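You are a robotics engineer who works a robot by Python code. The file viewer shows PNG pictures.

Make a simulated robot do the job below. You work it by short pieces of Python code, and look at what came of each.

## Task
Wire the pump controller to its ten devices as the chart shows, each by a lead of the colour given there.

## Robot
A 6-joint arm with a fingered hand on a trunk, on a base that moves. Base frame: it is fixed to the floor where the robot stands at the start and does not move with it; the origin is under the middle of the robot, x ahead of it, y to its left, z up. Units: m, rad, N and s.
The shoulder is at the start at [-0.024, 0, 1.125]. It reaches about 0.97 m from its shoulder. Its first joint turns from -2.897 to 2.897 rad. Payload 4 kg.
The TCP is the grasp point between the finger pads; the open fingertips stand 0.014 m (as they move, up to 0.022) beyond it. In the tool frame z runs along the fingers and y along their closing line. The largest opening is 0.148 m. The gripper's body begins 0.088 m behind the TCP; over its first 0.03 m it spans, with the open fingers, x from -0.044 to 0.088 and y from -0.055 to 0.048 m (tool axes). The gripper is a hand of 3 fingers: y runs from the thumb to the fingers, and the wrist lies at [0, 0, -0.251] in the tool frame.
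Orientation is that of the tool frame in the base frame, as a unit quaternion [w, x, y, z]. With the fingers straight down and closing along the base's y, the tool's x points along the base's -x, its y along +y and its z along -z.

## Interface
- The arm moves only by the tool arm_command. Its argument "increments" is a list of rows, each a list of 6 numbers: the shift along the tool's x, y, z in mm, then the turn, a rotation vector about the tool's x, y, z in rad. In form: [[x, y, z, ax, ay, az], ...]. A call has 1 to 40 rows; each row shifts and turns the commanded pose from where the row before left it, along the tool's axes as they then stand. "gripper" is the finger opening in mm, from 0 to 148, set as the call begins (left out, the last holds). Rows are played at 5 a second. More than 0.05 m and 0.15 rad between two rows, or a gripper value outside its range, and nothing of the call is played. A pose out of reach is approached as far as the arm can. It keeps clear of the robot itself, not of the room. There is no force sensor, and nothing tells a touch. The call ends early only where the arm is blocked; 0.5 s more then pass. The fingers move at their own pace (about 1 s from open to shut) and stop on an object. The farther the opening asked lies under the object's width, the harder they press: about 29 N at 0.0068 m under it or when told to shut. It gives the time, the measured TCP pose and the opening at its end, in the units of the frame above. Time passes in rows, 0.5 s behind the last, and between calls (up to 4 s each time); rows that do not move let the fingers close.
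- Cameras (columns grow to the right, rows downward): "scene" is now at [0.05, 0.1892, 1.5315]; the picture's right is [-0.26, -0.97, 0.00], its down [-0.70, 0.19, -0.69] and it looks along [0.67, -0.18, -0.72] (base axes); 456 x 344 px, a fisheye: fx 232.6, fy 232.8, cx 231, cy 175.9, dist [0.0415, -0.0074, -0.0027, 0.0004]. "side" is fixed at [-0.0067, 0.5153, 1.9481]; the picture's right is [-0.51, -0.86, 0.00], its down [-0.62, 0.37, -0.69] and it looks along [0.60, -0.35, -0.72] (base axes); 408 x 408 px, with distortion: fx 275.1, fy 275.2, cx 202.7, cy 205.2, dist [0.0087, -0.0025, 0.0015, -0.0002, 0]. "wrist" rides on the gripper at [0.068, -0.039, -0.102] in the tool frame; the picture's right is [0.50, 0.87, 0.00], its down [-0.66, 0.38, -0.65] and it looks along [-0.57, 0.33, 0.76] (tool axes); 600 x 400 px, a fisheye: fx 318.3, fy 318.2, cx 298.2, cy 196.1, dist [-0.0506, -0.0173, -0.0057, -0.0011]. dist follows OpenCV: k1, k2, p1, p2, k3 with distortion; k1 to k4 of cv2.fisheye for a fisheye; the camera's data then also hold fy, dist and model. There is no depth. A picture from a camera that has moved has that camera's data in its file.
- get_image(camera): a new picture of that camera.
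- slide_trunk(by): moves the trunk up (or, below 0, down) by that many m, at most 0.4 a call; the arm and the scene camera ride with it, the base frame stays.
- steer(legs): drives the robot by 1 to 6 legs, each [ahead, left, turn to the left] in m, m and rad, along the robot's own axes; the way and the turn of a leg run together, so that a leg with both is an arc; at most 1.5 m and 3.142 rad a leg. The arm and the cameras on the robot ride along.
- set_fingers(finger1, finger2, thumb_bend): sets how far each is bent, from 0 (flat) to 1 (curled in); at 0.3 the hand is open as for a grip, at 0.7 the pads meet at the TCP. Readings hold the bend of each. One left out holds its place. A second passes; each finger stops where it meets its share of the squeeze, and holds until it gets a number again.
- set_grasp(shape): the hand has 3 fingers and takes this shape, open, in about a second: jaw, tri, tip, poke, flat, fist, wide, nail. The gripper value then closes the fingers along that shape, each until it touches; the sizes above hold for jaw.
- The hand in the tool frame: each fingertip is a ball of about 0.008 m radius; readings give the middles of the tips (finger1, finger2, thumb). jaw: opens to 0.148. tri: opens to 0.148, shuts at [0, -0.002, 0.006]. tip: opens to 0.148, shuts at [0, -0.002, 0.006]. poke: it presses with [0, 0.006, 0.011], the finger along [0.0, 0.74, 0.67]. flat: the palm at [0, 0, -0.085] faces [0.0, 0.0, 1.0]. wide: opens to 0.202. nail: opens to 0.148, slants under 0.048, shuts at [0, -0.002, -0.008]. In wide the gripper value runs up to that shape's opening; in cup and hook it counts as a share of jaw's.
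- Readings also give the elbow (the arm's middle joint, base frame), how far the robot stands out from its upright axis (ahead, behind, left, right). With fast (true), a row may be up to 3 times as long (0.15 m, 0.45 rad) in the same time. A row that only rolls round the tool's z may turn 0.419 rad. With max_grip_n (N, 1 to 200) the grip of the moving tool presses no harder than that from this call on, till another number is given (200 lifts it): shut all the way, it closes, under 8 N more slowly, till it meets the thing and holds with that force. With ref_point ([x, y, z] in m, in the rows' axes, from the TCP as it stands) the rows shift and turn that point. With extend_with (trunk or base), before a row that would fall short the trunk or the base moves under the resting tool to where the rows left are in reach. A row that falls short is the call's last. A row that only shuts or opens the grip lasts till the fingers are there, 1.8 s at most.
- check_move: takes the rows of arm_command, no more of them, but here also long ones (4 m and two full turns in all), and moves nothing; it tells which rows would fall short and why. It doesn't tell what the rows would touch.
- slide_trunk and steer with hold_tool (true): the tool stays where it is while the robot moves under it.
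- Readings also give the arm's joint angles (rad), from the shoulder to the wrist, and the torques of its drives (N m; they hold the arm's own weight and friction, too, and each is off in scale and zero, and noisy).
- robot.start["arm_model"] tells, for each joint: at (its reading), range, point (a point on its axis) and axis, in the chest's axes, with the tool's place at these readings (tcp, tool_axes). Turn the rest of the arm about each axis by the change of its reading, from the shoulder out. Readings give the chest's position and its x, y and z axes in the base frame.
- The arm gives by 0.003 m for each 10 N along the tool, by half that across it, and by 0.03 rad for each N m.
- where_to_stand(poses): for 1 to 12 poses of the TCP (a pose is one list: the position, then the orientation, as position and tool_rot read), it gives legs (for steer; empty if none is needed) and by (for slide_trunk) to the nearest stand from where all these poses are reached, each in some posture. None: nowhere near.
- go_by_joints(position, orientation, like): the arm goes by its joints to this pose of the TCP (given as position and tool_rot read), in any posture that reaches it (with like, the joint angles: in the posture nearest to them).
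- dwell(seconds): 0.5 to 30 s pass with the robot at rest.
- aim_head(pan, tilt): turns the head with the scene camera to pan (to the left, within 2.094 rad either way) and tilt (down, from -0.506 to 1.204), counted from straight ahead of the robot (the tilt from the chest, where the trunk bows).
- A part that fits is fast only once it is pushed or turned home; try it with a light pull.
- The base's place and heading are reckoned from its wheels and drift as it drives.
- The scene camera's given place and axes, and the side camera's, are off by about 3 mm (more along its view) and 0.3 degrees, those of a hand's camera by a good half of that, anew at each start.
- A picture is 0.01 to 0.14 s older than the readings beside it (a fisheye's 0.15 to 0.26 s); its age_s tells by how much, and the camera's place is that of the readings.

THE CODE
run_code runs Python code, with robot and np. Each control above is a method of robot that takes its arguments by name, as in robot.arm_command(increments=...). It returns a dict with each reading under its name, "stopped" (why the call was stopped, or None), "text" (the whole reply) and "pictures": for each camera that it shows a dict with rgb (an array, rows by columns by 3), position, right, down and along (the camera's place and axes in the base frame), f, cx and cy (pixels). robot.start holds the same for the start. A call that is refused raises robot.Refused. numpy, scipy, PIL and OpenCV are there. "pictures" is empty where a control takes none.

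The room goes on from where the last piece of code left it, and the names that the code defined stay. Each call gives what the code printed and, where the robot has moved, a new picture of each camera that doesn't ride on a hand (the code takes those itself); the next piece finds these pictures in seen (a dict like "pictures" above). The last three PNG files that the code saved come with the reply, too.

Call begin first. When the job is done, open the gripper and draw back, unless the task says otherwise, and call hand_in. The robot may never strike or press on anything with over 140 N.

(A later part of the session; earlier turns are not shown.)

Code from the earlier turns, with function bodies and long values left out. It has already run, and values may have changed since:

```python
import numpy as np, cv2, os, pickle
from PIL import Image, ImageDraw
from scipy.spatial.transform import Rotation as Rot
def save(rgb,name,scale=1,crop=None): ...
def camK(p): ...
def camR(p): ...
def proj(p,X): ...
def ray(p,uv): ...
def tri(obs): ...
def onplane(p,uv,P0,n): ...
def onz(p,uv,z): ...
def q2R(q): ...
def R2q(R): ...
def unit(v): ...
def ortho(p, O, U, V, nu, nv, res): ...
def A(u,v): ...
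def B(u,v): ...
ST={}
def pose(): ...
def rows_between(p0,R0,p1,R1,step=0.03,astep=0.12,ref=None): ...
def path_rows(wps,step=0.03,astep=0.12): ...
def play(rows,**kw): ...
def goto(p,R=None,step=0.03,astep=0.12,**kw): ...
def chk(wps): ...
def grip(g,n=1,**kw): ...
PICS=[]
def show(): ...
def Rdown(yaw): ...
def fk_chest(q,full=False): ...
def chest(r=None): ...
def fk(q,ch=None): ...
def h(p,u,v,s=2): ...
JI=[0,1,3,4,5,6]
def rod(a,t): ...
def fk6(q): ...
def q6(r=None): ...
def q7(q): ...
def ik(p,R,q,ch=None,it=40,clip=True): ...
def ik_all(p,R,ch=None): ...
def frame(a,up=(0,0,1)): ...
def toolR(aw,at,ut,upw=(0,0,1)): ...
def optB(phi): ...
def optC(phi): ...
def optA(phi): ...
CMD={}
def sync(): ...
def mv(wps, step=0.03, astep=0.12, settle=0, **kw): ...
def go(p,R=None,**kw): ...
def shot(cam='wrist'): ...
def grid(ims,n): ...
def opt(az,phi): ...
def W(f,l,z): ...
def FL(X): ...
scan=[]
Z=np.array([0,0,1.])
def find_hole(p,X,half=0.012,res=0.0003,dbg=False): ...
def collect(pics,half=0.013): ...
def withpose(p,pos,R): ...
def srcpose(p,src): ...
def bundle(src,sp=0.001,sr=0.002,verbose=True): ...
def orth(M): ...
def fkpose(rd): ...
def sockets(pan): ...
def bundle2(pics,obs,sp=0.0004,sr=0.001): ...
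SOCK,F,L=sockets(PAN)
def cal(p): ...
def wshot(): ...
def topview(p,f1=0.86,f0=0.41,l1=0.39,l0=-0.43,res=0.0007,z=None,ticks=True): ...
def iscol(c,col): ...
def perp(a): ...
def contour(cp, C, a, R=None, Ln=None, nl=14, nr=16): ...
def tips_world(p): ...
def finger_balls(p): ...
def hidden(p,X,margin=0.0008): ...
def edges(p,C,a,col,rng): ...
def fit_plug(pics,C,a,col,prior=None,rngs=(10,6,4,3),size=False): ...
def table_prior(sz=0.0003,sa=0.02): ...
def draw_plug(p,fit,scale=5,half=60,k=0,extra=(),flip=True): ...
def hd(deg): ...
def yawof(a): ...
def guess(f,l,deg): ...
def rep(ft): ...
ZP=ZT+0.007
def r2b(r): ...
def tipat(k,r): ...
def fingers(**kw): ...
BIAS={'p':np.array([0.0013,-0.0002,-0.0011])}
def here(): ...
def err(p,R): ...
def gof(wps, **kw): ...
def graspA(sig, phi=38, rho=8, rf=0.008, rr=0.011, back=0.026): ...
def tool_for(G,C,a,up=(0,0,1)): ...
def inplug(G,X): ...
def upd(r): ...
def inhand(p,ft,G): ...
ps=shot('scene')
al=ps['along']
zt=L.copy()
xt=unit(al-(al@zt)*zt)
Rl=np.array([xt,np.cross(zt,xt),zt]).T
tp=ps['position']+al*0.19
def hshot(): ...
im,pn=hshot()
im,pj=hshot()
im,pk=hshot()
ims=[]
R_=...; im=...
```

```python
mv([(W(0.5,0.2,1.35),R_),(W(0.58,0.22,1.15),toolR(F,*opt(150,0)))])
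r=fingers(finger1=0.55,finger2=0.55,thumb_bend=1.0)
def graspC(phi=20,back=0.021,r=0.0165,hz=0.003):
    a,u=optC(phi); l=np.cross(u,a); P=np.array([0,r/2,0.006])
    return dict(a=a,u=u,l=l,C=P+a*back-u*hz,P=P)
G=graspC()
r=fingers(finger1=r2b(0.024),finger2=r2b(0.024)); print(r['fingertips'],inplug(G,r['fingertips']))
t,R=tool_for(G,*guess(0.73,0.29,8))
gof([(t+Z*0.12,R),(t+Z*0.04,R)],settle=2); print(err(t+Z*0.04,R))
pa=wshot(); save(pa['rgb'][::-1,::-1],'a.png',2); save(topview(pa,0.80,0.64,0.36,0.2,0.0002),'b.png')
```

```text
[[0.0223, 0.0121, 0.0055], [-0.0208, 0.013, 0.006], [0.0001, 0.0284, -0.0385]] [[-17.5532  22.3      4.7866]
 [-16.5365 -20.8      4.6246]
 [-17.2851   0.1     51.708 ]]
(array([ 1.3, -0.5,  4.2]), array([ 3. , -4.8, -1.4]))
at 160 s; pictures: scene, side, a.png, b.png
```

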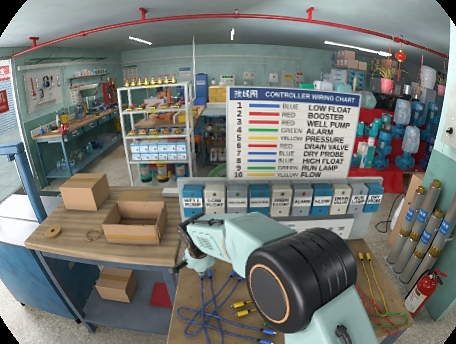

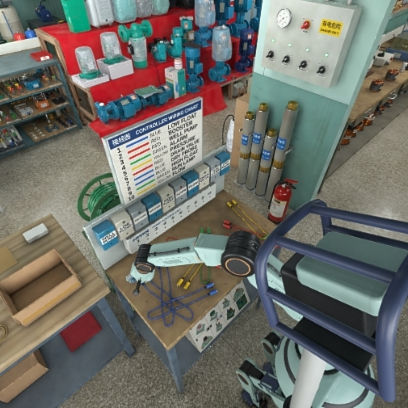

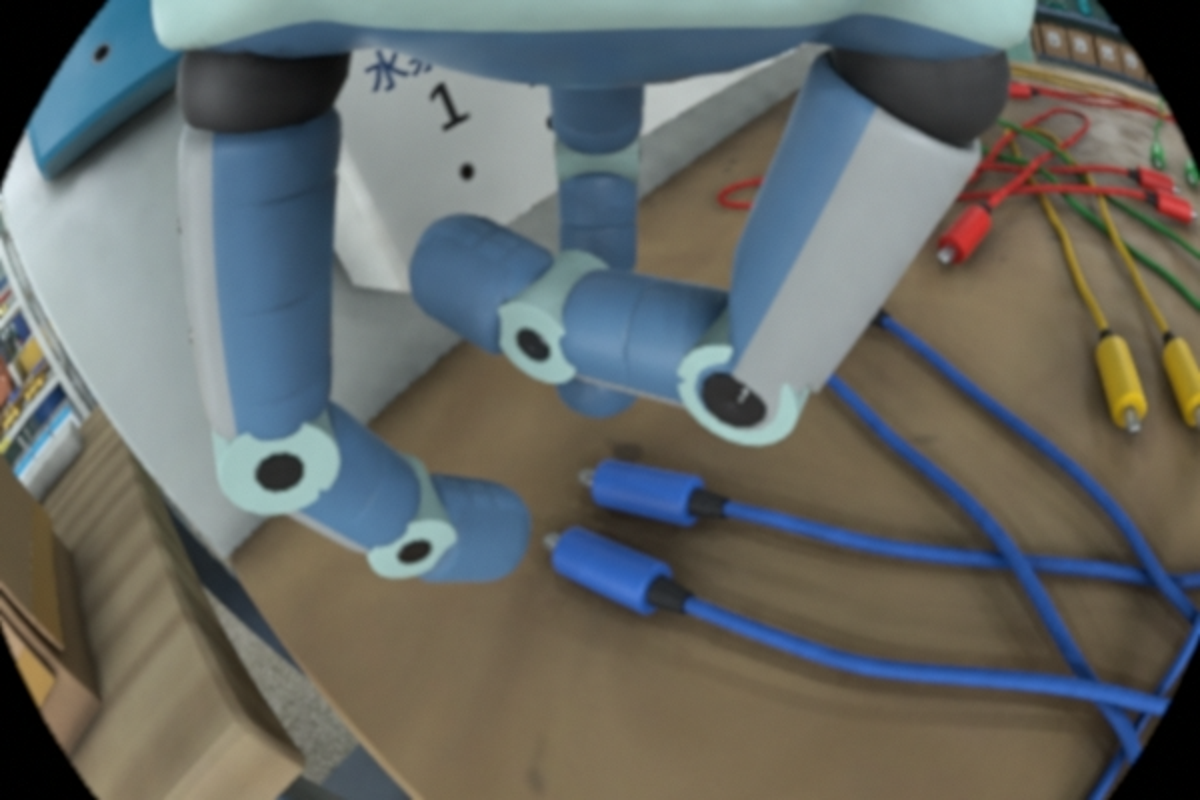

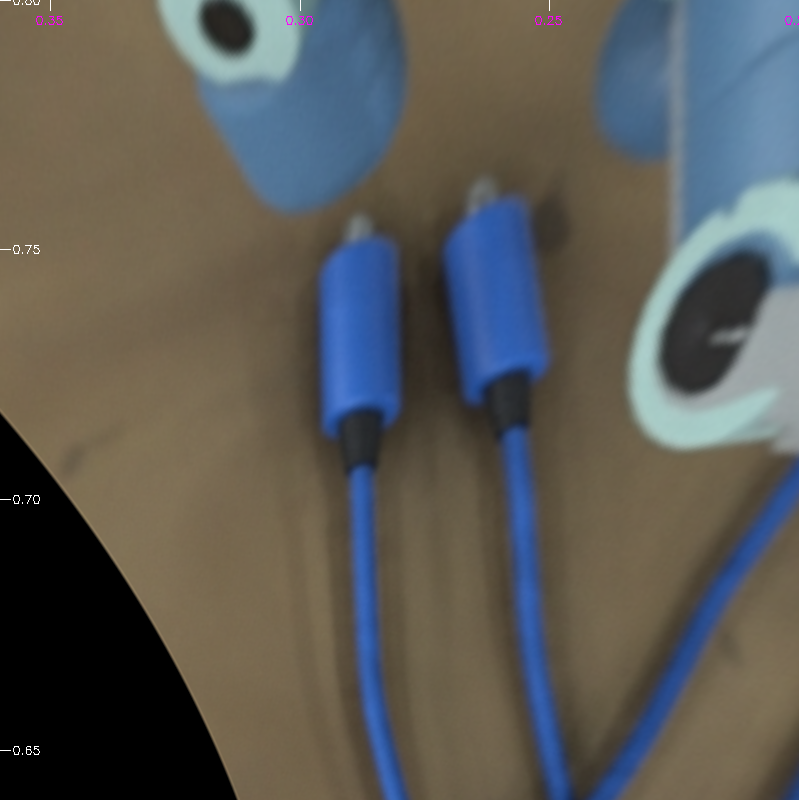

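```python
def resid(rd):
    t_,R_=fkpose(rd); return np.r_[FL(t_-rd['position'])*1000,FL(Rot.from_matrix(R_@q2R(rd['tool_rot']).T).as_rotvec())*1000]
last=None
for p in PICS[12:]:
    rd=p['rd']
    if rd['joint angles']==last or p['cam']!='wrist': continue
    last=rd['joint angles']; tc,Rc=srcpose(p,'cam')
    print(p['id'],FL(rd['position']).round(2),resid(rd).round(1),'tcp-cmd',(FL(rd['position']-p['cmd'][0])*1000).round(1),'cam-tcp',(FL(tc-rd['position'])*1000).round(1),rd['chest position'])
```

```text
12 [0.73 0.27 1.  ] [-0.4 -1.4 -1.9 -1.3  0.   3.2] tcp-cmd [0.9 1.3 0. ] cam-tcp [-0.9 -0.   0.3] [0.0563, 0.0008, 1.0673]
13 [0.72 0.13 1.  ] [ 0.5 -0.4 -1.   0.5 -1.1  1.5] tcp-cmd [ 0.1 -0.  -0.2] cam-tcp [ 0.3  0.2 -0.1] [0.0564, 0.0014, 1.0673]
14 [ 0.72 -0.01  1.  ] [-0.3 -1.1 -0.9 -0.1 -0.4  2.4] tcp-cmd [1.7 2.1 1.7] cam-tcp [-0.8 -1.2 -0.4] [0.0564, 0.0014, 1.0673]
15 [ 0.72 -0.15  1.  ] [ 0.8 -1.3  0.7 -0.3 -2.3  2. ] tcp-cmd [-0.6  1.3 -1. ] cam-tcp [-0.4  0.1  0.9] [0.0563, 0.0013, 1.0673]
16 [ 0.72 -0.29  1.  ] [-0.1  0.1 -1.5  0.1 -2.2  3. ] tcp-cmd [ 1.2 -0.6  0.6] cam-tcp [-0.8  1.  -0.3] [0.0563, 0.0014, 1.0673]
18 [ 0.76 -0.13  0.96] [-0.3 -2.4 -1.2  0.5  2.2 -2.7] tcp-cmd [ 2.8  0.8 -1.5] cam-tcp [-1.6 -0.1  0.5] [0.0563, 0.0011, 1.0673]
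19 [ 0.76 -0.13  1.05] [ 0.6 -0.9 -0.1 -0.3  0.2 -1.4] tcp-cmd [ 1.4 -0.4 -0.5] cam-tcp [ 0.7 -0.1  0.1] [0.0563, 0.0011, 1.0673]
20 [ 0.76 -0.01  1.05] [ 1.2  0.1 -2.1  2.1 -0.9  0.1] tcp-cmd [-1.5 -0.8  0.2] cam-tcp [ 0.5  0.9 -0.1] [0.0564, 0.0012, 1.0673]
21 [ 0.77 -0.01  0.95] [ 1.2 -0.6 -1.6 -1.9  0.5  1.5] tcp-cmd [-0.  -0.8 -0.9] cam-tcp [ 0.  -0.5 -0.1] [0.0565, 0.0012, 1.0673]
22 [0.77 0.09 0.95] [ 2.  -1.1  0.   1.5 -0.2  0. ] tcp-cmd [-0.6  1.3 -0.8] cam-tcp [0.5 0.1 1. ] [0.0564, 0.0012, 1.0673]
23 [0.77 0.09 1.06] [ 1.4 -1.6  0.6  0.4 -1.5  0.7] tcp-cmd [ 0.6  1.4 -1.4] cam-tcp [ 0.2 -1.   0.3] [0.0564, 0.0011, 1.0673]
24 [0.78 0.23 1.06] [-0.4 -1.2 -0.9  0.   0.7  0.8] tcp-cmd [3.2 0.2 0.2] cam-tcp [-1.1  0.1 -0.3] [0.0563, 0.0012, 1.0673]
25 [0.76 0.14 0.96] [ 1.2 -2.1 -1.2 -2.   0.5  0.4] tcp-cmd [0.7 2.  0.1] cam-tcp [ 1.  -0.6 -0.8] [0.0564, 0.0012, 1.0673]
26 [0.76 0.14 1.06] [ 1.8 -1.3 -0.7 -0.7  0.5 -0.4] tcp-cmd [-0.9 -0.7  0.1] cam-tcp [ 0.7  1.  -0.4] [0.0564, 0.0011, 1.0673]
27 [ 0.76 -0.01  1.06] [ 0.2 -2.  -0.5 -2.1  0.3  0.2] tcp-cmd [ 1.2  1.5 -1.2] cam-tcp [-0.8  0.6  0.1] [0.0564, 0.0011, 1.0673]
28 [ 0.76 -0.11  0.96] [ 1.8 -1.6 -0.9 -1.1 -0.2  2.4] tcp-cmd [-0.3  1.4  0.6] cam-tcp [ 1.3  0.7 -1.1] [0.0565, 0.0011, 1.0673]
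29 [ 0.76 -0.23  1.04] [ 1.3 -1.6 -1.  -1.4  0.2 -0.2] tcp-cmd [-0.8  1.2 -0.4] cam-tcp [-0.5 -0.8 -0.9] [0.0564, 0.0011, 1.0673]
30 [ 0.53 -0.24  1.02] [-0.6  1.9 -0.3  2.2 -1.   0.7] tcp-cmd [-0.9  0.1 -0.8] cam-tcp [-0.8  0.2 -0.6] [0.0541, 0.0019, 1.0681]
31 [ 0.53 -0.    1.02] [-1.  -0.  -0.1 -2.6 -1.8  0. ] tcp-cmd [-0.5 -0.2  0. ] cam-tcp [-0.2  0.2  0. ] [0.0545, 0.0016, 1.0681]
32 [0.53 0.22 1.02] [-1.5  0.1  1.2 -1.7 -2.7  2. ] tcp-cmd [-0.8  0.3 -2.1] cam-tcp [-0.8 -0.2 -0.2] [0.0544, 0.0015, 1.0681]
33 [0.72 0.29 0.9 ] [-0.4  0.8 -1.1 -1.   1.9  4.4] tcp-cmd [-0.2  0.9  0.7] cam-tcp [ 0.9  0.8 -0.2] [0.0543, 0.0017, 1.0681]
34 [0.72 0.29 0.87] [ 0.3 -2.6 -1.2 -1.7 -0.  -0.3] tcp-cmd [0.2 1.8 5. ] cam-tcp [ 0.4 -0.4 -1.7] [0.0556, -0.0003, 1.0677]
35 [0.72 0.29 0.87] [-0.2 -2.6 -0.6 -1.8  1.8 -0.5] tcp-cmd [1.  2.3 3.5] cam-tcp [ 0.6  0.4 -0.8] [0.0557, 0.0001, 1.0677]
36 [0.72 0.29 0.87] [-0.  -2.7 -0.5 -1.6  1.  -0.7] tcp-cmd [1.  2.3 3.6] cam-tcp [ 0.6  0.4 -0.9] [0.0557, 0.0, 1.0677]
37 [0.72 0.28 0.88] [-0.7 -0.6 -1.   0.9  0.9  1.8] tcp-cmd [0.3 0.6 1.5] cam-tcp [-0.3  0.9  0. ] [0.0559, 0.0001, 1.0677]
38 [0.72 0.28 0.9 ] [ 0.4  0.7 -0.3  0.7  0.7  2.2] tcp-cmd [0.1 0.6 0.7] cam-tcp [ 1.8  0.9 -1.5] [0.0552, 0.0016, 1.0691]
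39 [0.72 0.28 0.9 ] [ 0.4  0.6 -0.2  2.   0.6  0.6] tcp-cmd [0.1 0.6 0.6] cam-tcp [ 1.8  0.9 -1.5] [0.0552, 0.0015, 1.0691]
44 [0.72 0.29 0.9 ] [-0.7 -0.3  1.2  1.1  0.6  0.9] tcp-cmd [1.3 1.4 2.5] cam-tcp [-0.6 -0.8 -0.9] [0.0553, 0.0016, 1.0691]
at 160 s; pictures: none, as the robot has not moved
```

```python
lib8=r'''
def fkraw(rd):
    c,C=CH['c'],CH['C']; pp,RR,_,_=fk6(q6(rd)); return c+C@pp,C@RR
def fkpose(rd):
    t,R=fkraw(rd); t2=np.array(rd['position'])+CH['b']
    if np.linalg.norm(t-t2)>0.006: print('FK mismatch',(t-t2)*1000); return t2,q2R(rd['tool_rot'])
    return 0.75*t+0.25*t2,R
def servo(t,R,tol=0.0007,n=3,gain=0.8,step=0.01,rot=False):
    for i in range(n):
        tm,Rm=here(); e=t-tm
        if np.linalg.norm(e)<tol: break
        go(CMD['p']+gain*e,R,step=step)
    return err(t,R)
def torq(): return np.array(ST['r']['joint torques'])[JI]
def tipforce(tq0):
    # force on the tool (world) from the change of the torques of joints 1,2,4,5,6
    pp,RR,ax,pt=fk6(q6()); J=np.cross(ax,pp-pt); d=torq()-tq0
    f=-np.linalg.lstsq(J[:5],d[:5],rcond=None)[0]; return FL(CH['C']@f)
'''
open('lib8.py','w').write(lib8); exec(lib8)
CH={'c':np.mean([chest(p['rd'])[0] for p in scan],0),'C':orth(np.mean([chest(p['rd'])[1] for p in scan],0))}
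CH['b']=np.mean([fkraw(p['rd'])[0]-p['rd']['position'] for p in scan],0); print(CH)
print(np.array([FL(fkraw(p['rd'])[0]-p['rd']['position']-CH['b'])*1000 for p in PICS[30:] if p['cam']=='wrist']).round(1))
BIAS['p']=CH['b'].copy()
pa=cal(pa); ft=fit_plug(pa,*guess(0.732,0.288,1),'blue',prior=table_prior()); rep(ft)
ft0=fit_plug(pa,ft['C'],ft['a'],'blue'); rep(ft0)
r=fingers(finger1=r2b(0.022),finger2=r2b(0.022)); print(inplug(G,r['fingertips']))
t,R=tool_for(G,ft['C'],hd(yawof(ft['a'])))
t=t+np.cross(Z,ft['a'])*0.002
gof([(t+Z*0.018,R,0.01)]); print(servo(t+Z*0.018,R)); tq0=torq(); base=CMD['p']-Z*0.018
ims=[]
for dz in (0.010,0.005,0.002,0.0,-0.002,-0.004):
    go(base+Z*dz,step=0.005); print(dz,err(t,R)[0],tipforce(tq0).round(1),inplug(G,ST['r']['fingertips'])[:2].round(1).tolist()); pb=wshot(); ims.append(pb['rgb'][::-1,::-1][130:330,170:410])
    if tipforce(tq0)[2]>6: break
save(grid(ims,3),'a.png',2)
```

```text
{'c': array([0.0564, 0.0012, 1.0673]), 'C': array([[ 0.9609, -0.2196,  0.1687],
       [ 0.2163,  0.9756,  0.038 ],
       [-0.1729, -0.    ,  0.9849]]), 'b': array([ 0.001 , -0.001 , -0.0008])}
[[ 0.7  1.8 -0.4]
 [ 0.   0.3 -0.1]
 [-0.4  0.5  1.1]
 [ 0.8  1.  -1.2]
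 [ 0.5 -0.2 -1.2]
 [-0.1 -0.6 -0.5]
 [ 0.1 -0.5 -0.4]
 [-0.8  1.5 -0.8]
 [ 0.7  1.3 -1.3]
 [ 0.7  1.3 -1.2]
 [-0.4  0.3  0.3]]
  plug mid [0.7308 0.2884 0.8552] yaw 1.8 pitch 1.5 n 53 [28, 16, 9] med 0.05 [0.0029 0.0076]
  plug mid [0.7302 0.2887 0.856 ] yaw 1.6 pitch 1.0 n 53 [28, 16, 9] med 0.08 [-0.0182  0.0038]
[[-18.8432  20.3      4.5299]
 [-18.1426 -19.5      4.3593]
 [-17.7463   0.6     51.2209]]
(array([ 0.4, -0.2, -0.5]), array([ 1.6, -0.5, -2.3]))
0.01 [ 0.1 -0.9  9.1] [ 0.7  0.1 -0.3] [[-18.8, 20.3, 4.5], [-18.1, -19.5, 4.4]]
0.005 [-0.1  1.3  4.1] [ 1.   0.6 -0.5] [[-18.8, 20.3, 4.5], [-18.0, -19.1, 3.9]]
0.002 [-0.3  1.4  0.4] [ 1.   0.5 -0.4] [[-18.8, 20.3, 4.5], [-18.0, -19.1, 3.9]]
0.0 [ 0.9  0.2 -0.6] [1.3 1.4 0.5] [[-18.8, 20.3, 4.5], [-18.3, -20.2, 4.0]]
-0.002 [ 1.2  0.4 -1.6] [2.6 1.9 2.2] [[-17.4, 19.3, 4.3], [-18.0, -20.8, 4.1]]
-0.004 [ 0.8 -0.7 -0.8] [3.5 0.5 6.6] [[-18.3, 20.3, 3.2], [-16.7, -19.1, 4.4]]
at 167 s; pictures: scene, side, a.png
```

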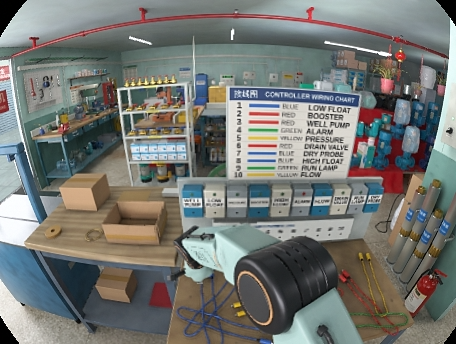

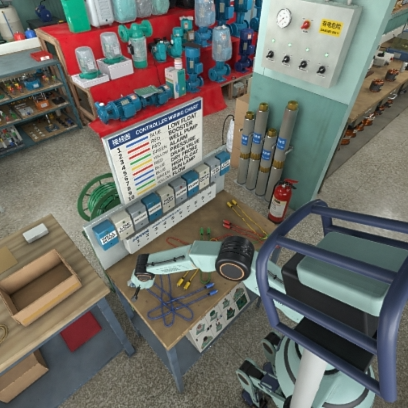

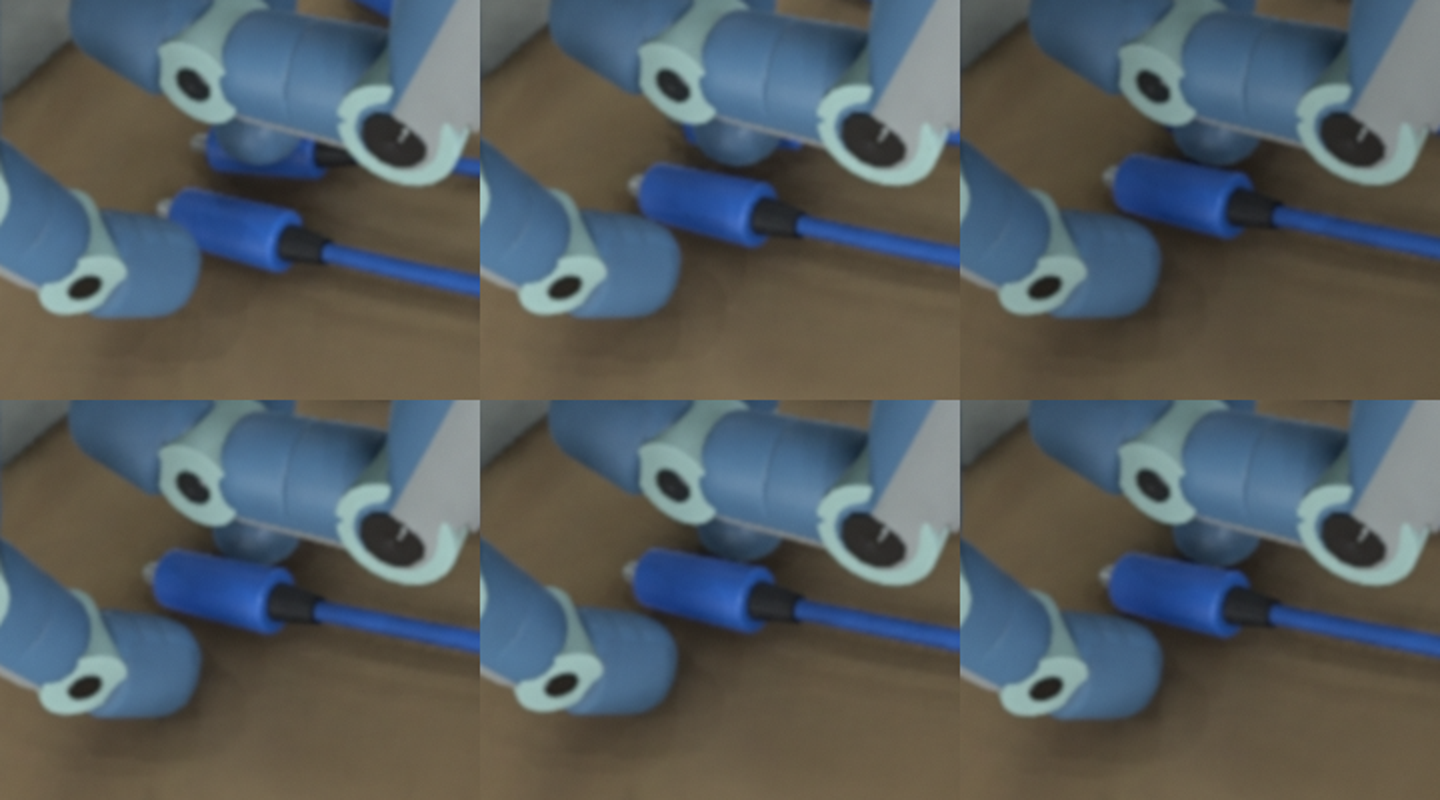

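```python
def tbl(): return table_prior(0.001,0.1)
go(base+Z*-0.002,step=0.005)
pb=wshot(); fb=fit_plug(pb,ft['C'],ft['a'],'blue',prior=table_prior()); inhand(pb,fb,G)
r=fingers(finger1=0.70,finger2=0.70); print(r['bend'],inplug(G,r['fingertips']).round(1),tipforce(tq0))
pc=wshot(); fc=fit_plug(pc,fb['C'],fb['a'],'blue',prior=tbl()); inhand(pc,fc,G)
ims=[draw_plug(pb,fb,4),draw_plug(pc,fc,4)]
def follow(pold,fold,col,prior=None):
    t0,R0=pold['tool']; p=wshot(); t1,R1=p['tool']; M=R1@R0.T
    f=fit_plug(p,t1+M@(fold['C']-t0),M@fold['a'],col,prior=prior); return p,f
pl,fl=pc,fc
for dz in (0.006,0.024):
    go(CMD['p']+Z*dz,step=0.006,settle=1); pl,fl=follow(pl,fl,'blue'); inhand(pl,fl,G); print(inplug(G,ST['r']['fingertips'])[:2].round(1).tolist()); ims.append(draw_plug(pl,fl,4))
upd(robot.dwell(seconds=3)); pl,fl=follow(pl,fl,'blue'); inhand(pl,fl,G); ims.append(draw_plug(pl,fl,4))
save(grid(ims,3),'a.png')
```

```text
in hand: C [-0.9 -2.4 -0.5] yaw 0.0 pitch 0.1 n 37 [21, 12, 4] med 0.10
  tips: along [-17.3 -15.8 -16.1] dist [23.  17.5 52.6]
[0.67, 0.62, 1.0] [[-21.1  10.1   0.7]
 [-17.8 -16.9   0.2]
 [-18.    0.3  51.6]] [ 4.3421  1.4532 10.3048]
  in hand: C [-2.1 -2.9 -3.6] yaw 1.3 pitch -1.7 n 16 [10, 1, 5] med 0.19
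  tips: along [-18.8 -16.1 -17.4] dist [13.9 14.1 54.8]
  in hand: C [-1.5 -5.2 -8.4] yaw -3.3 pitch -4.9 n 14 [7, 1, 6] med 0.15
  tips: along [-23.1 -17.8 -21.8] dist [15.6 12.6 59.8]
[[-23.1, 10.7, -0.8], [-19.3, -15.4, -1.2]]
  in hand: C [  1.1  -9.  -20.1] yaw -15.2 pitch -21.6 n 12 [6, 1, 5] med 0.55
  tips: along [-34.8 -23.6 -46.2] dist [15.  13.3 60.3]
[[-23.6, 11.8, -0.4], [-19.6, -13.3, -3.2]]
  in hand: C [ -2.4  -6.1 -16.4] yaw -9.2 pitch -14.2 n 13 [8, 1, 4] med 0.16
  tips: along [-27.1 -18.6 -31.9] dist [17.1 13.3 62.1]
at 174 s; pictures: scene, side, a.png
```

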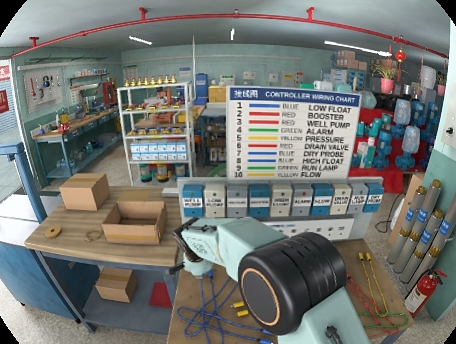

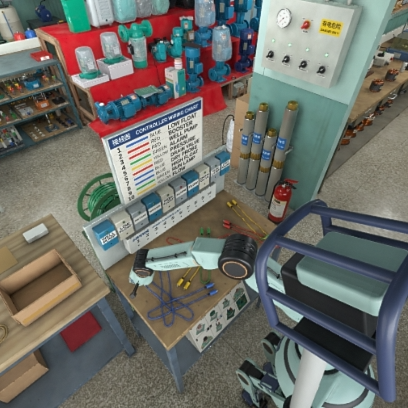

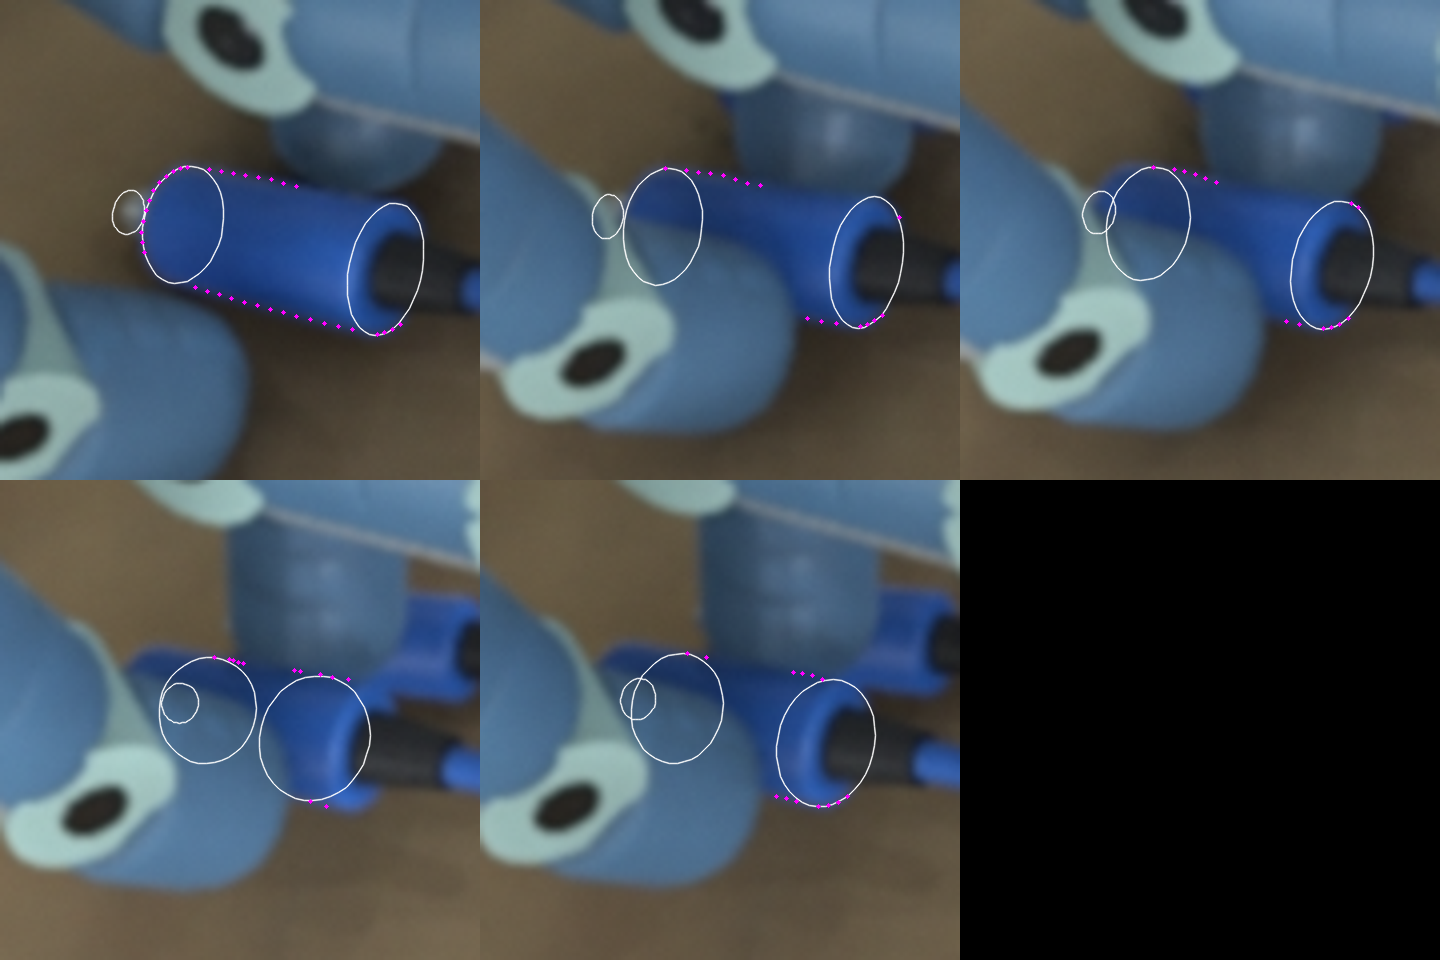

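```python
Gc=dict(G); Gc['C']=G['C']+G['a']*-0.004+G['l']*-0.002+G['u']*-0.005
t,R=tool_for(Gc,SOCK['c1']-F*0.045,F)
gof([(here()[0]+Z*0.05,None,0.015),(t,R,0.015)],settle=2); print(servo(t,R)); print(inplug(G,ST['r']['fingertips'])[:2].round(1).tolist())
upd(robot.aim_head(pan=-0.2,tilt=0.8))
pg=wshot(); save(pg['rgb'][::-1,::-1],'a.png',2)
im=pg['rgb'][::-1,::-1][170:310,190:390].astype(float); save(255*(im/255)**0.6,'b.png',6)
```

```text
(array([ 0.1, -0.6, -0.2]), array([ 2.8,  2.8, -2.6]))
[[-23.6, 11.8, -0.4], [-20.8, -14.0, -3.0]]
at 179 s; pictures: scene, side, a.png, b.png
```

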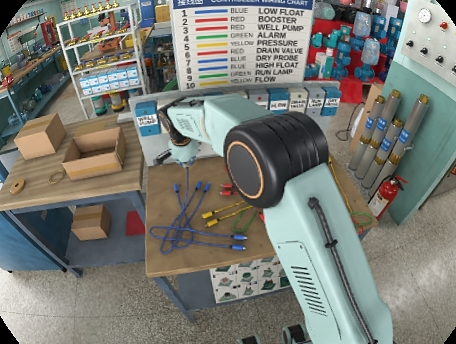

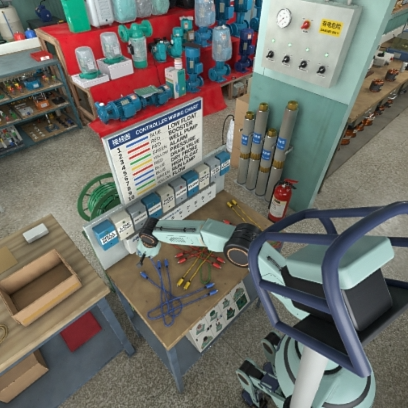

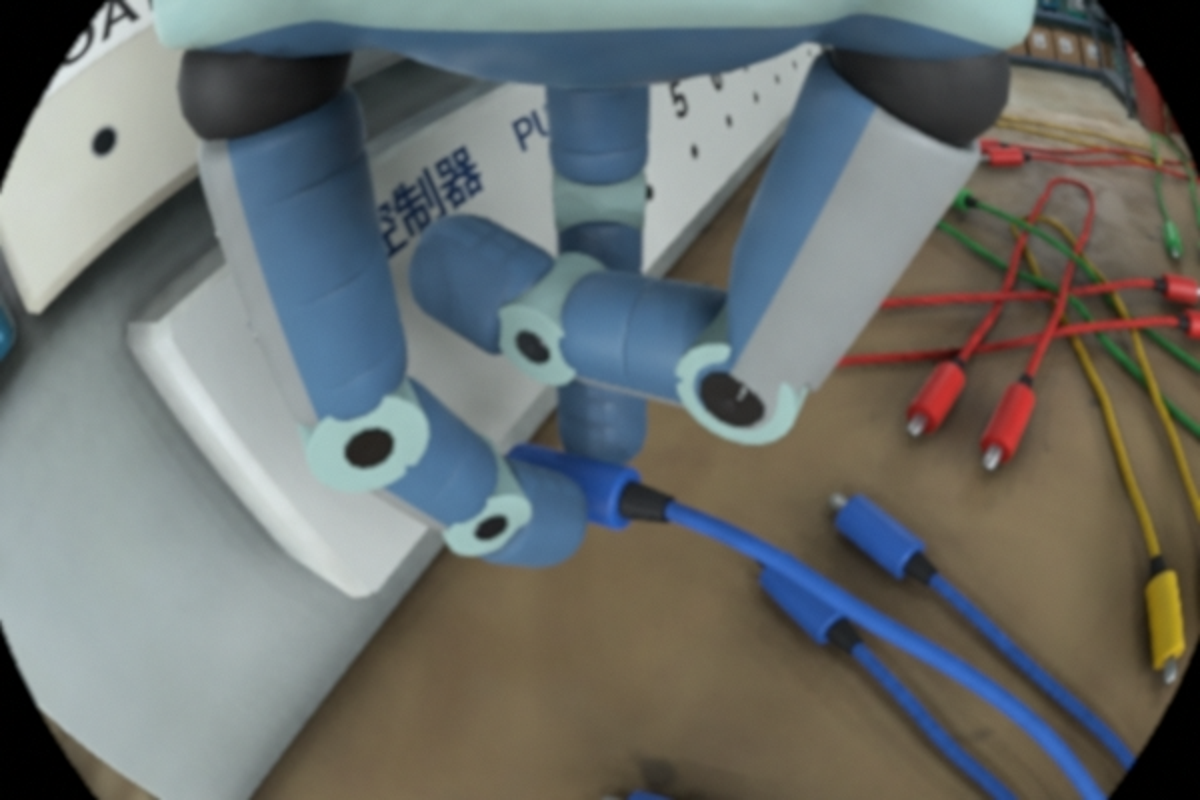

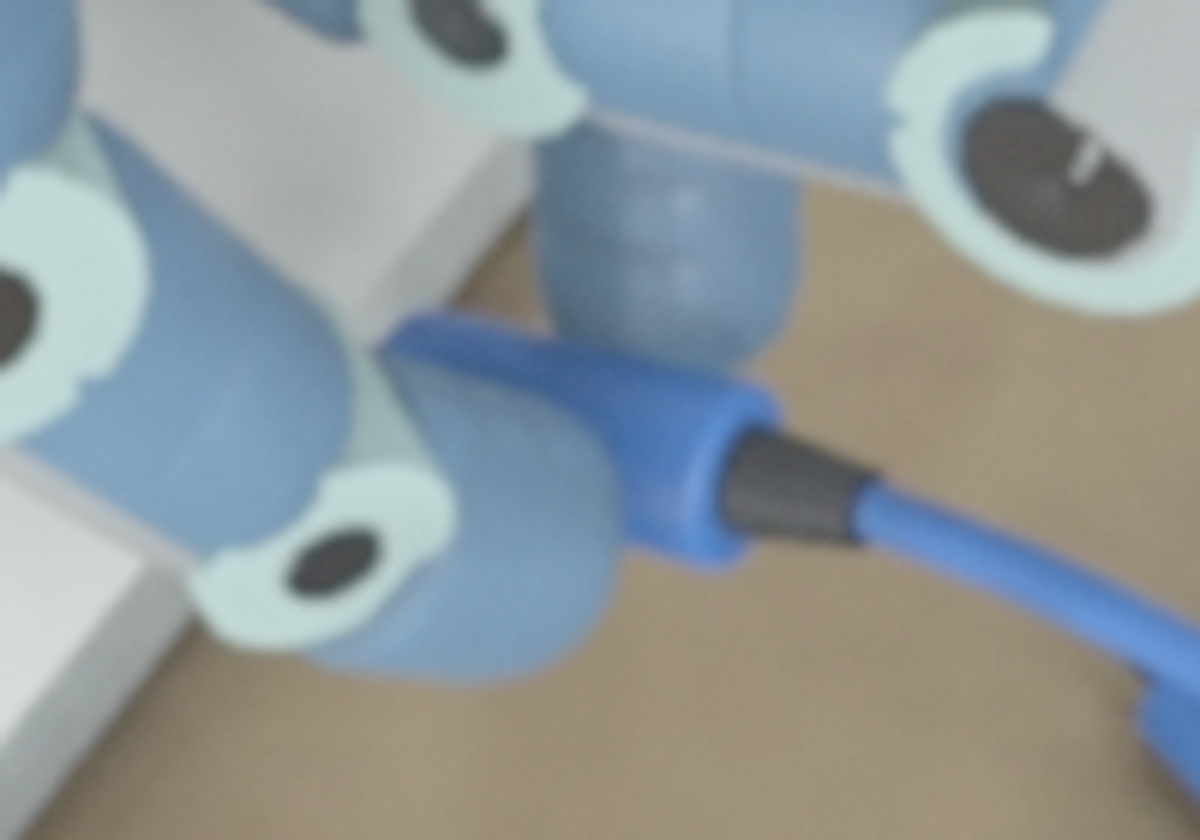

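```python
ims=[pg['rgb']]
for s_ in (4,8):
    upd(robot.dwell(seconds=s_)); ph=wshot(); ims.append(ph['rgb']); print(inplug(G,ST['r']['fingertips'])[:2].round(1).tolist())
save(grid([255*(i[::-1,::-1][200:300,230:370]/255.)**0.7 for i in ims],3),'a.png',4)
# manual look at the pitch
outs=[]
for pit in (0,10,20):
    a_=G['a']*np.cos(np.radians(pit))+G['u']*np.sin(np.radians(pit)); t_,R_=ph['tool']
    mid=np.mean(ph['rd']['fingertips'][:2],0)-G['u']*0.004
    f_=fit_plug(ph,t_+R_@(mid+a_*0.019),R_@a_,'blue',rngs=(5,4,3)); inhand(ph,f_,G); outs.append(draw_plug(ph,f_,4))
save(np.hstack(outs),'b.png')
```

```text
[[-23.6, 11.8, -0.4], [-20.8, -14.0, -3.0]]
[[-23.6, 11.8, -0.4], [-20.8, -14.0, -3.0]]
  in hand: C [ -0.4  -4.1 -13.3] yaw -3.2 pitch -2.7 n 13 [8, 0, 5] med 0.26
  tips: along [-24.7 -20.3 -20.9] dist [18.7 14.4 63.9]
  in hand: C [ -0.5  -4.  -13.2] yaw -3.3 pitch -3.1 n 13 [8, 0, 5] med 0.11
  tips: along [-24.7 -20.2 -21.1] dist [18.5 14.4 63.7]
  in hand: C [ -0.6  -4.9 -14.4] yaw -5.1 pitch -5.6 n 13 [8, 0, 5] med 0.23
  tips: along [-25.7 -20.3 -24.1] dist [18.6 14.5 63.9]
at 191 s; pictures: scene, side, a.png, b.png
```

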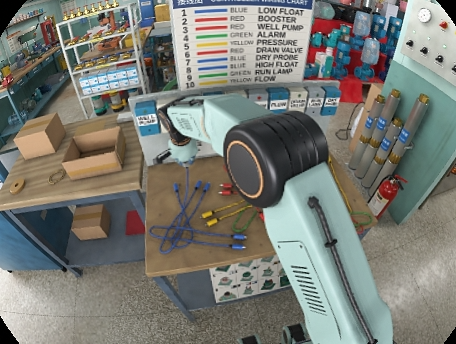

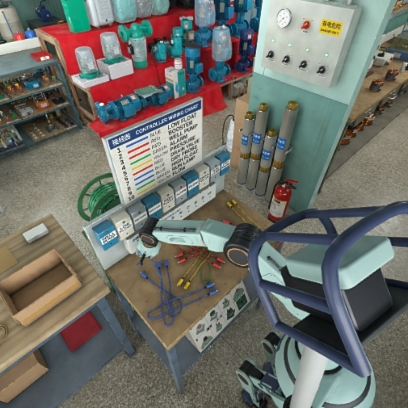

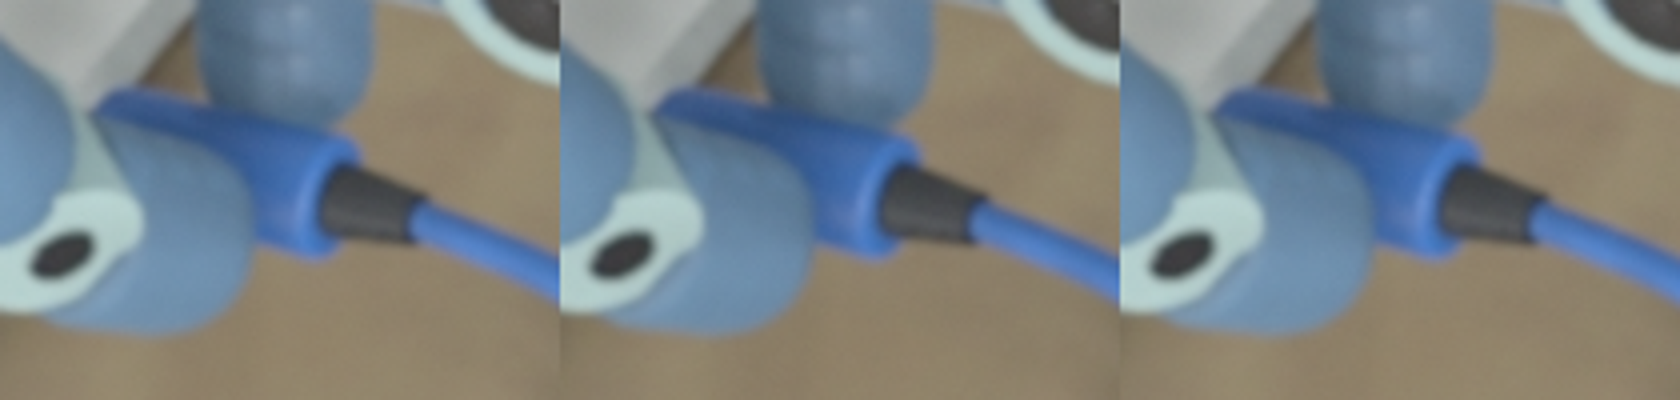

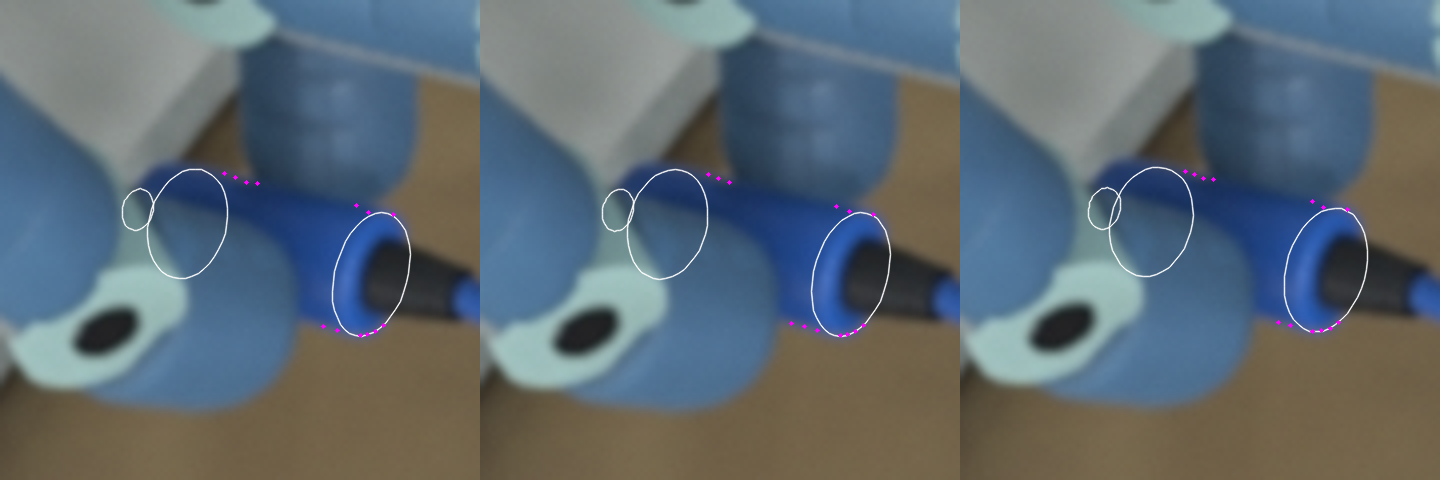

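```python
t,R=tool_for(Gc,W(0.745,0.305,ZP),hd(0))
gof([(t+Z*0.05,R,0.015),(t+Z*0.008,R,0.01)]); servo(t+Z*0.008,R); tq0=torq(); base=CMD['p']-Z*0.008
for dz in (0.003,0.001,-0.001,-0.003):
    go(base+Z*dz,step=0.005); print(dz,err(t,R)[0],tipforce(tq0).round(1))
    if tipforce(tq0)[2]>2: break
fingers(finger1=0.6,finger2=0.6)
go(CMD['p']+Z*0.04,step=0.01,settle=1)
pa=wshot(); ft=fit_plug(pa,W(0.745,0.305,ZP),F,'blue',prior=table_prior()); rep(ft)
go(CMD['p']+Z*0.05-F*0.03)
upd(robot.set_grasp(shape='nail')); grip(40,3); grip(0,5); print(ST['r']['fingertips'])
fingers(finger1=0.6,thumb_bend=0.6); r=fingers(finger1=0.6,thumb_bend=0.6); print(r['fingertips'],r['bend'])
def graspD(phi=43,back=0.022,r=0.015,hz=0.0034):
    a,u=opt(150,phi); l=np.cross(u,a); P=(tipat('finger1',r)+tipat('thumb_bend',r))/2
    return dict(a=a,u=u,l=l,C=P+a*back-u*hz,P=P)
G=graspD(); print(inplug(G,r['fingertips']))
t,R=tool_for(G,ft['C'],hd(yawof(ft['a']))); print(ik_all(t,R),q6())
gof([(t+Z*0.07,R),(t+Z*0.03,R)],settle=2)
pa=wshot(); ft=fit_plug(pa,ft['C'],ft['a'],'blue',prior=table_prior()); rep(ft)
save(pa['rgb'][::-1,::-1],'a.png',2)
```

```text
0.003 [ 0.  -1.   2.4] [1.1 0.4 0. ]
0.001 [ 0.4 -0.8  2.5] [3.  1.3 1.4]
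-0.001 [ 0.6 -0.8  2. ] [3.3 1.4 4.2]
  plug mid [0.7325 0.3066 0.8593] yaw 10.1 pitch -0.2 n 52 [28, 16, 8] med 0.07 [-0.017   0.0057]
[[0.0049, 0.0018, -0.0085], [-0.0068, 0.0031, -0.0085], [-0.0004, -0.0061, -0.0092]]
[[0.0225, 0.0143, 0.0065], [0.017, -0.0103, -0.0322], [0.0, -0.0191, -0.001]] [0.6, 0.93, 0.61]
[[-25.1955  23.6342  -0.2635]
 [-57.101   -0.4201  22.8997]
 [-28.2733 -16.5411   7.1214]]
[array([-0.5634,  0.6718,  1.6073, -1.6291,  0.3164,  0.7947]), array([-0.5635,  0.6718,  1.6072,  1.513 , -0.3167, -2.3474])] [-0.592  0.607  1.274 -0.372  0.848  0.77 ]
  plug mid [0.7323 0.3065 0.8547] yaw 10.1 pitch -0.3 n 52 [28, 16, 8] med 0.10 [-0.0326  0.0004]
at 213 s; pictures: scene, side, a.png
```

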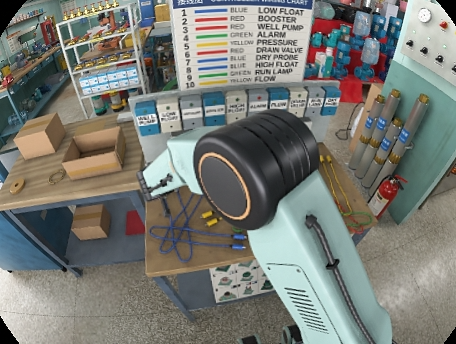

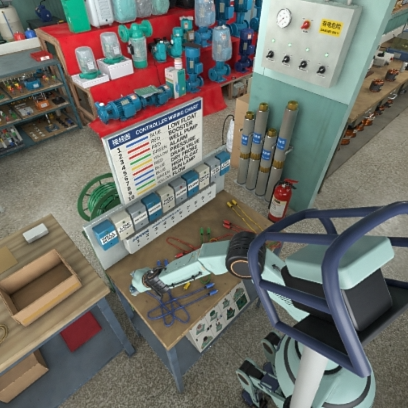

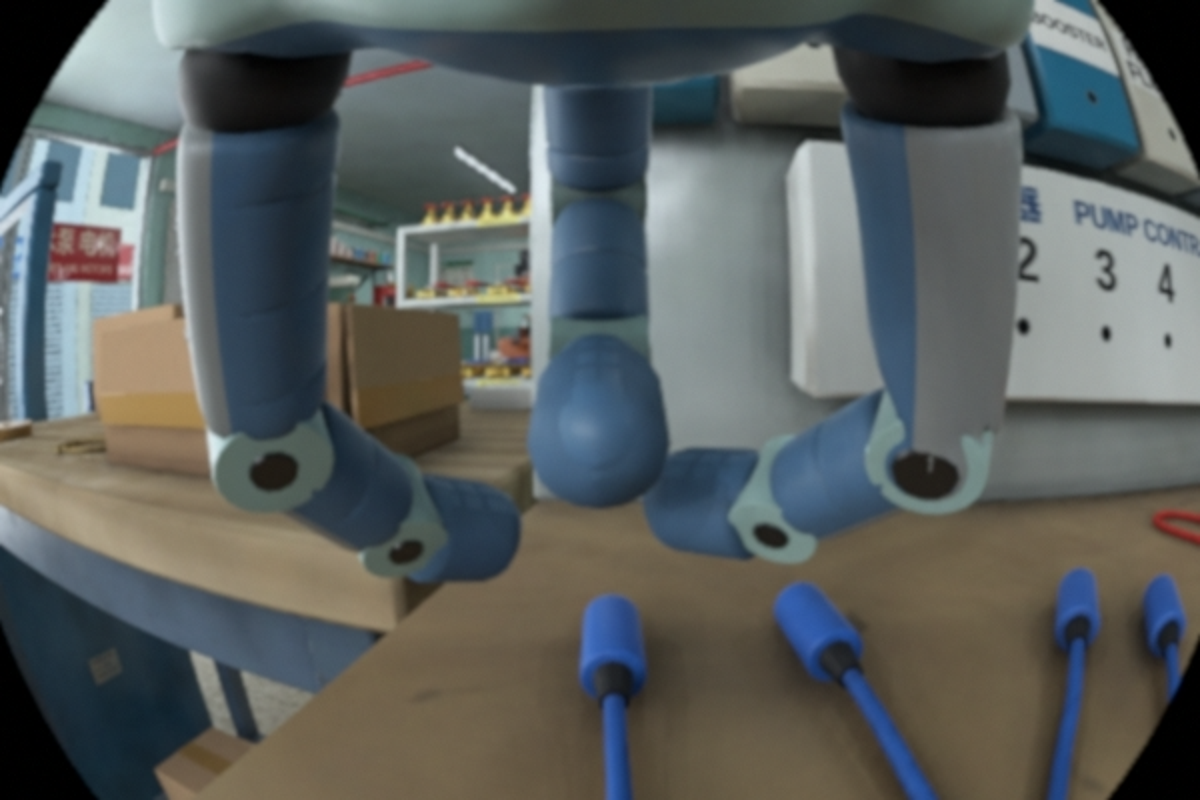

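```python
go(CMD['p']+Z*0.05)
upd(robot.set_grasp(shape='nail')); grip(40,3); grip(7,5); print(ST['r']['fingertips'],ST['r']['bend'])
for b in (0.3,0.6,0.6):
    r=fingers(finger1=b,thumb_bend=b); print(r['fingertips'],r['bend'])
print(inplug(G,r['fingertips']))
gof([(t+Z*0.03,R)],settle=3)
pa=wshot(); save(pa['rgb'][::-1,::-1],'a.png',2)
```

```text
[[0.0101, 0.0047, -0.0085], [-0.0097, 0.0063, -0.0078], [-0.0004, -0.0121, -0.0076]] [0.73, 0.73, 0.61]
[[0.0481, 0.0283, 0.0055], [-0.0097, 0.0063, -0.0078], [0.0001, -0.0774, 0.007]] [0.45, 0.73, 0.35]
[[0.0227, 0.0148, 0.0065], [-0.0097, 0.0063, -0.0078], [-0.0003, -0.0271, 0.0059]] [0.6, 0.73, 0.6]
[[0.0227, 0.0128, 0.0061], [-0.0097, 0.0063, -0.0078], [-0.0003, -0.0271, 0.0059]] [0.6, 0.73, 0.6]
[[-26.1435  22.4351  -0.6006]
 [-17.479    0.606   26.4851]
 [-26.3029 -23.6193  -0.4758]]
at 224 s; pictures: scene, side, a.png
```

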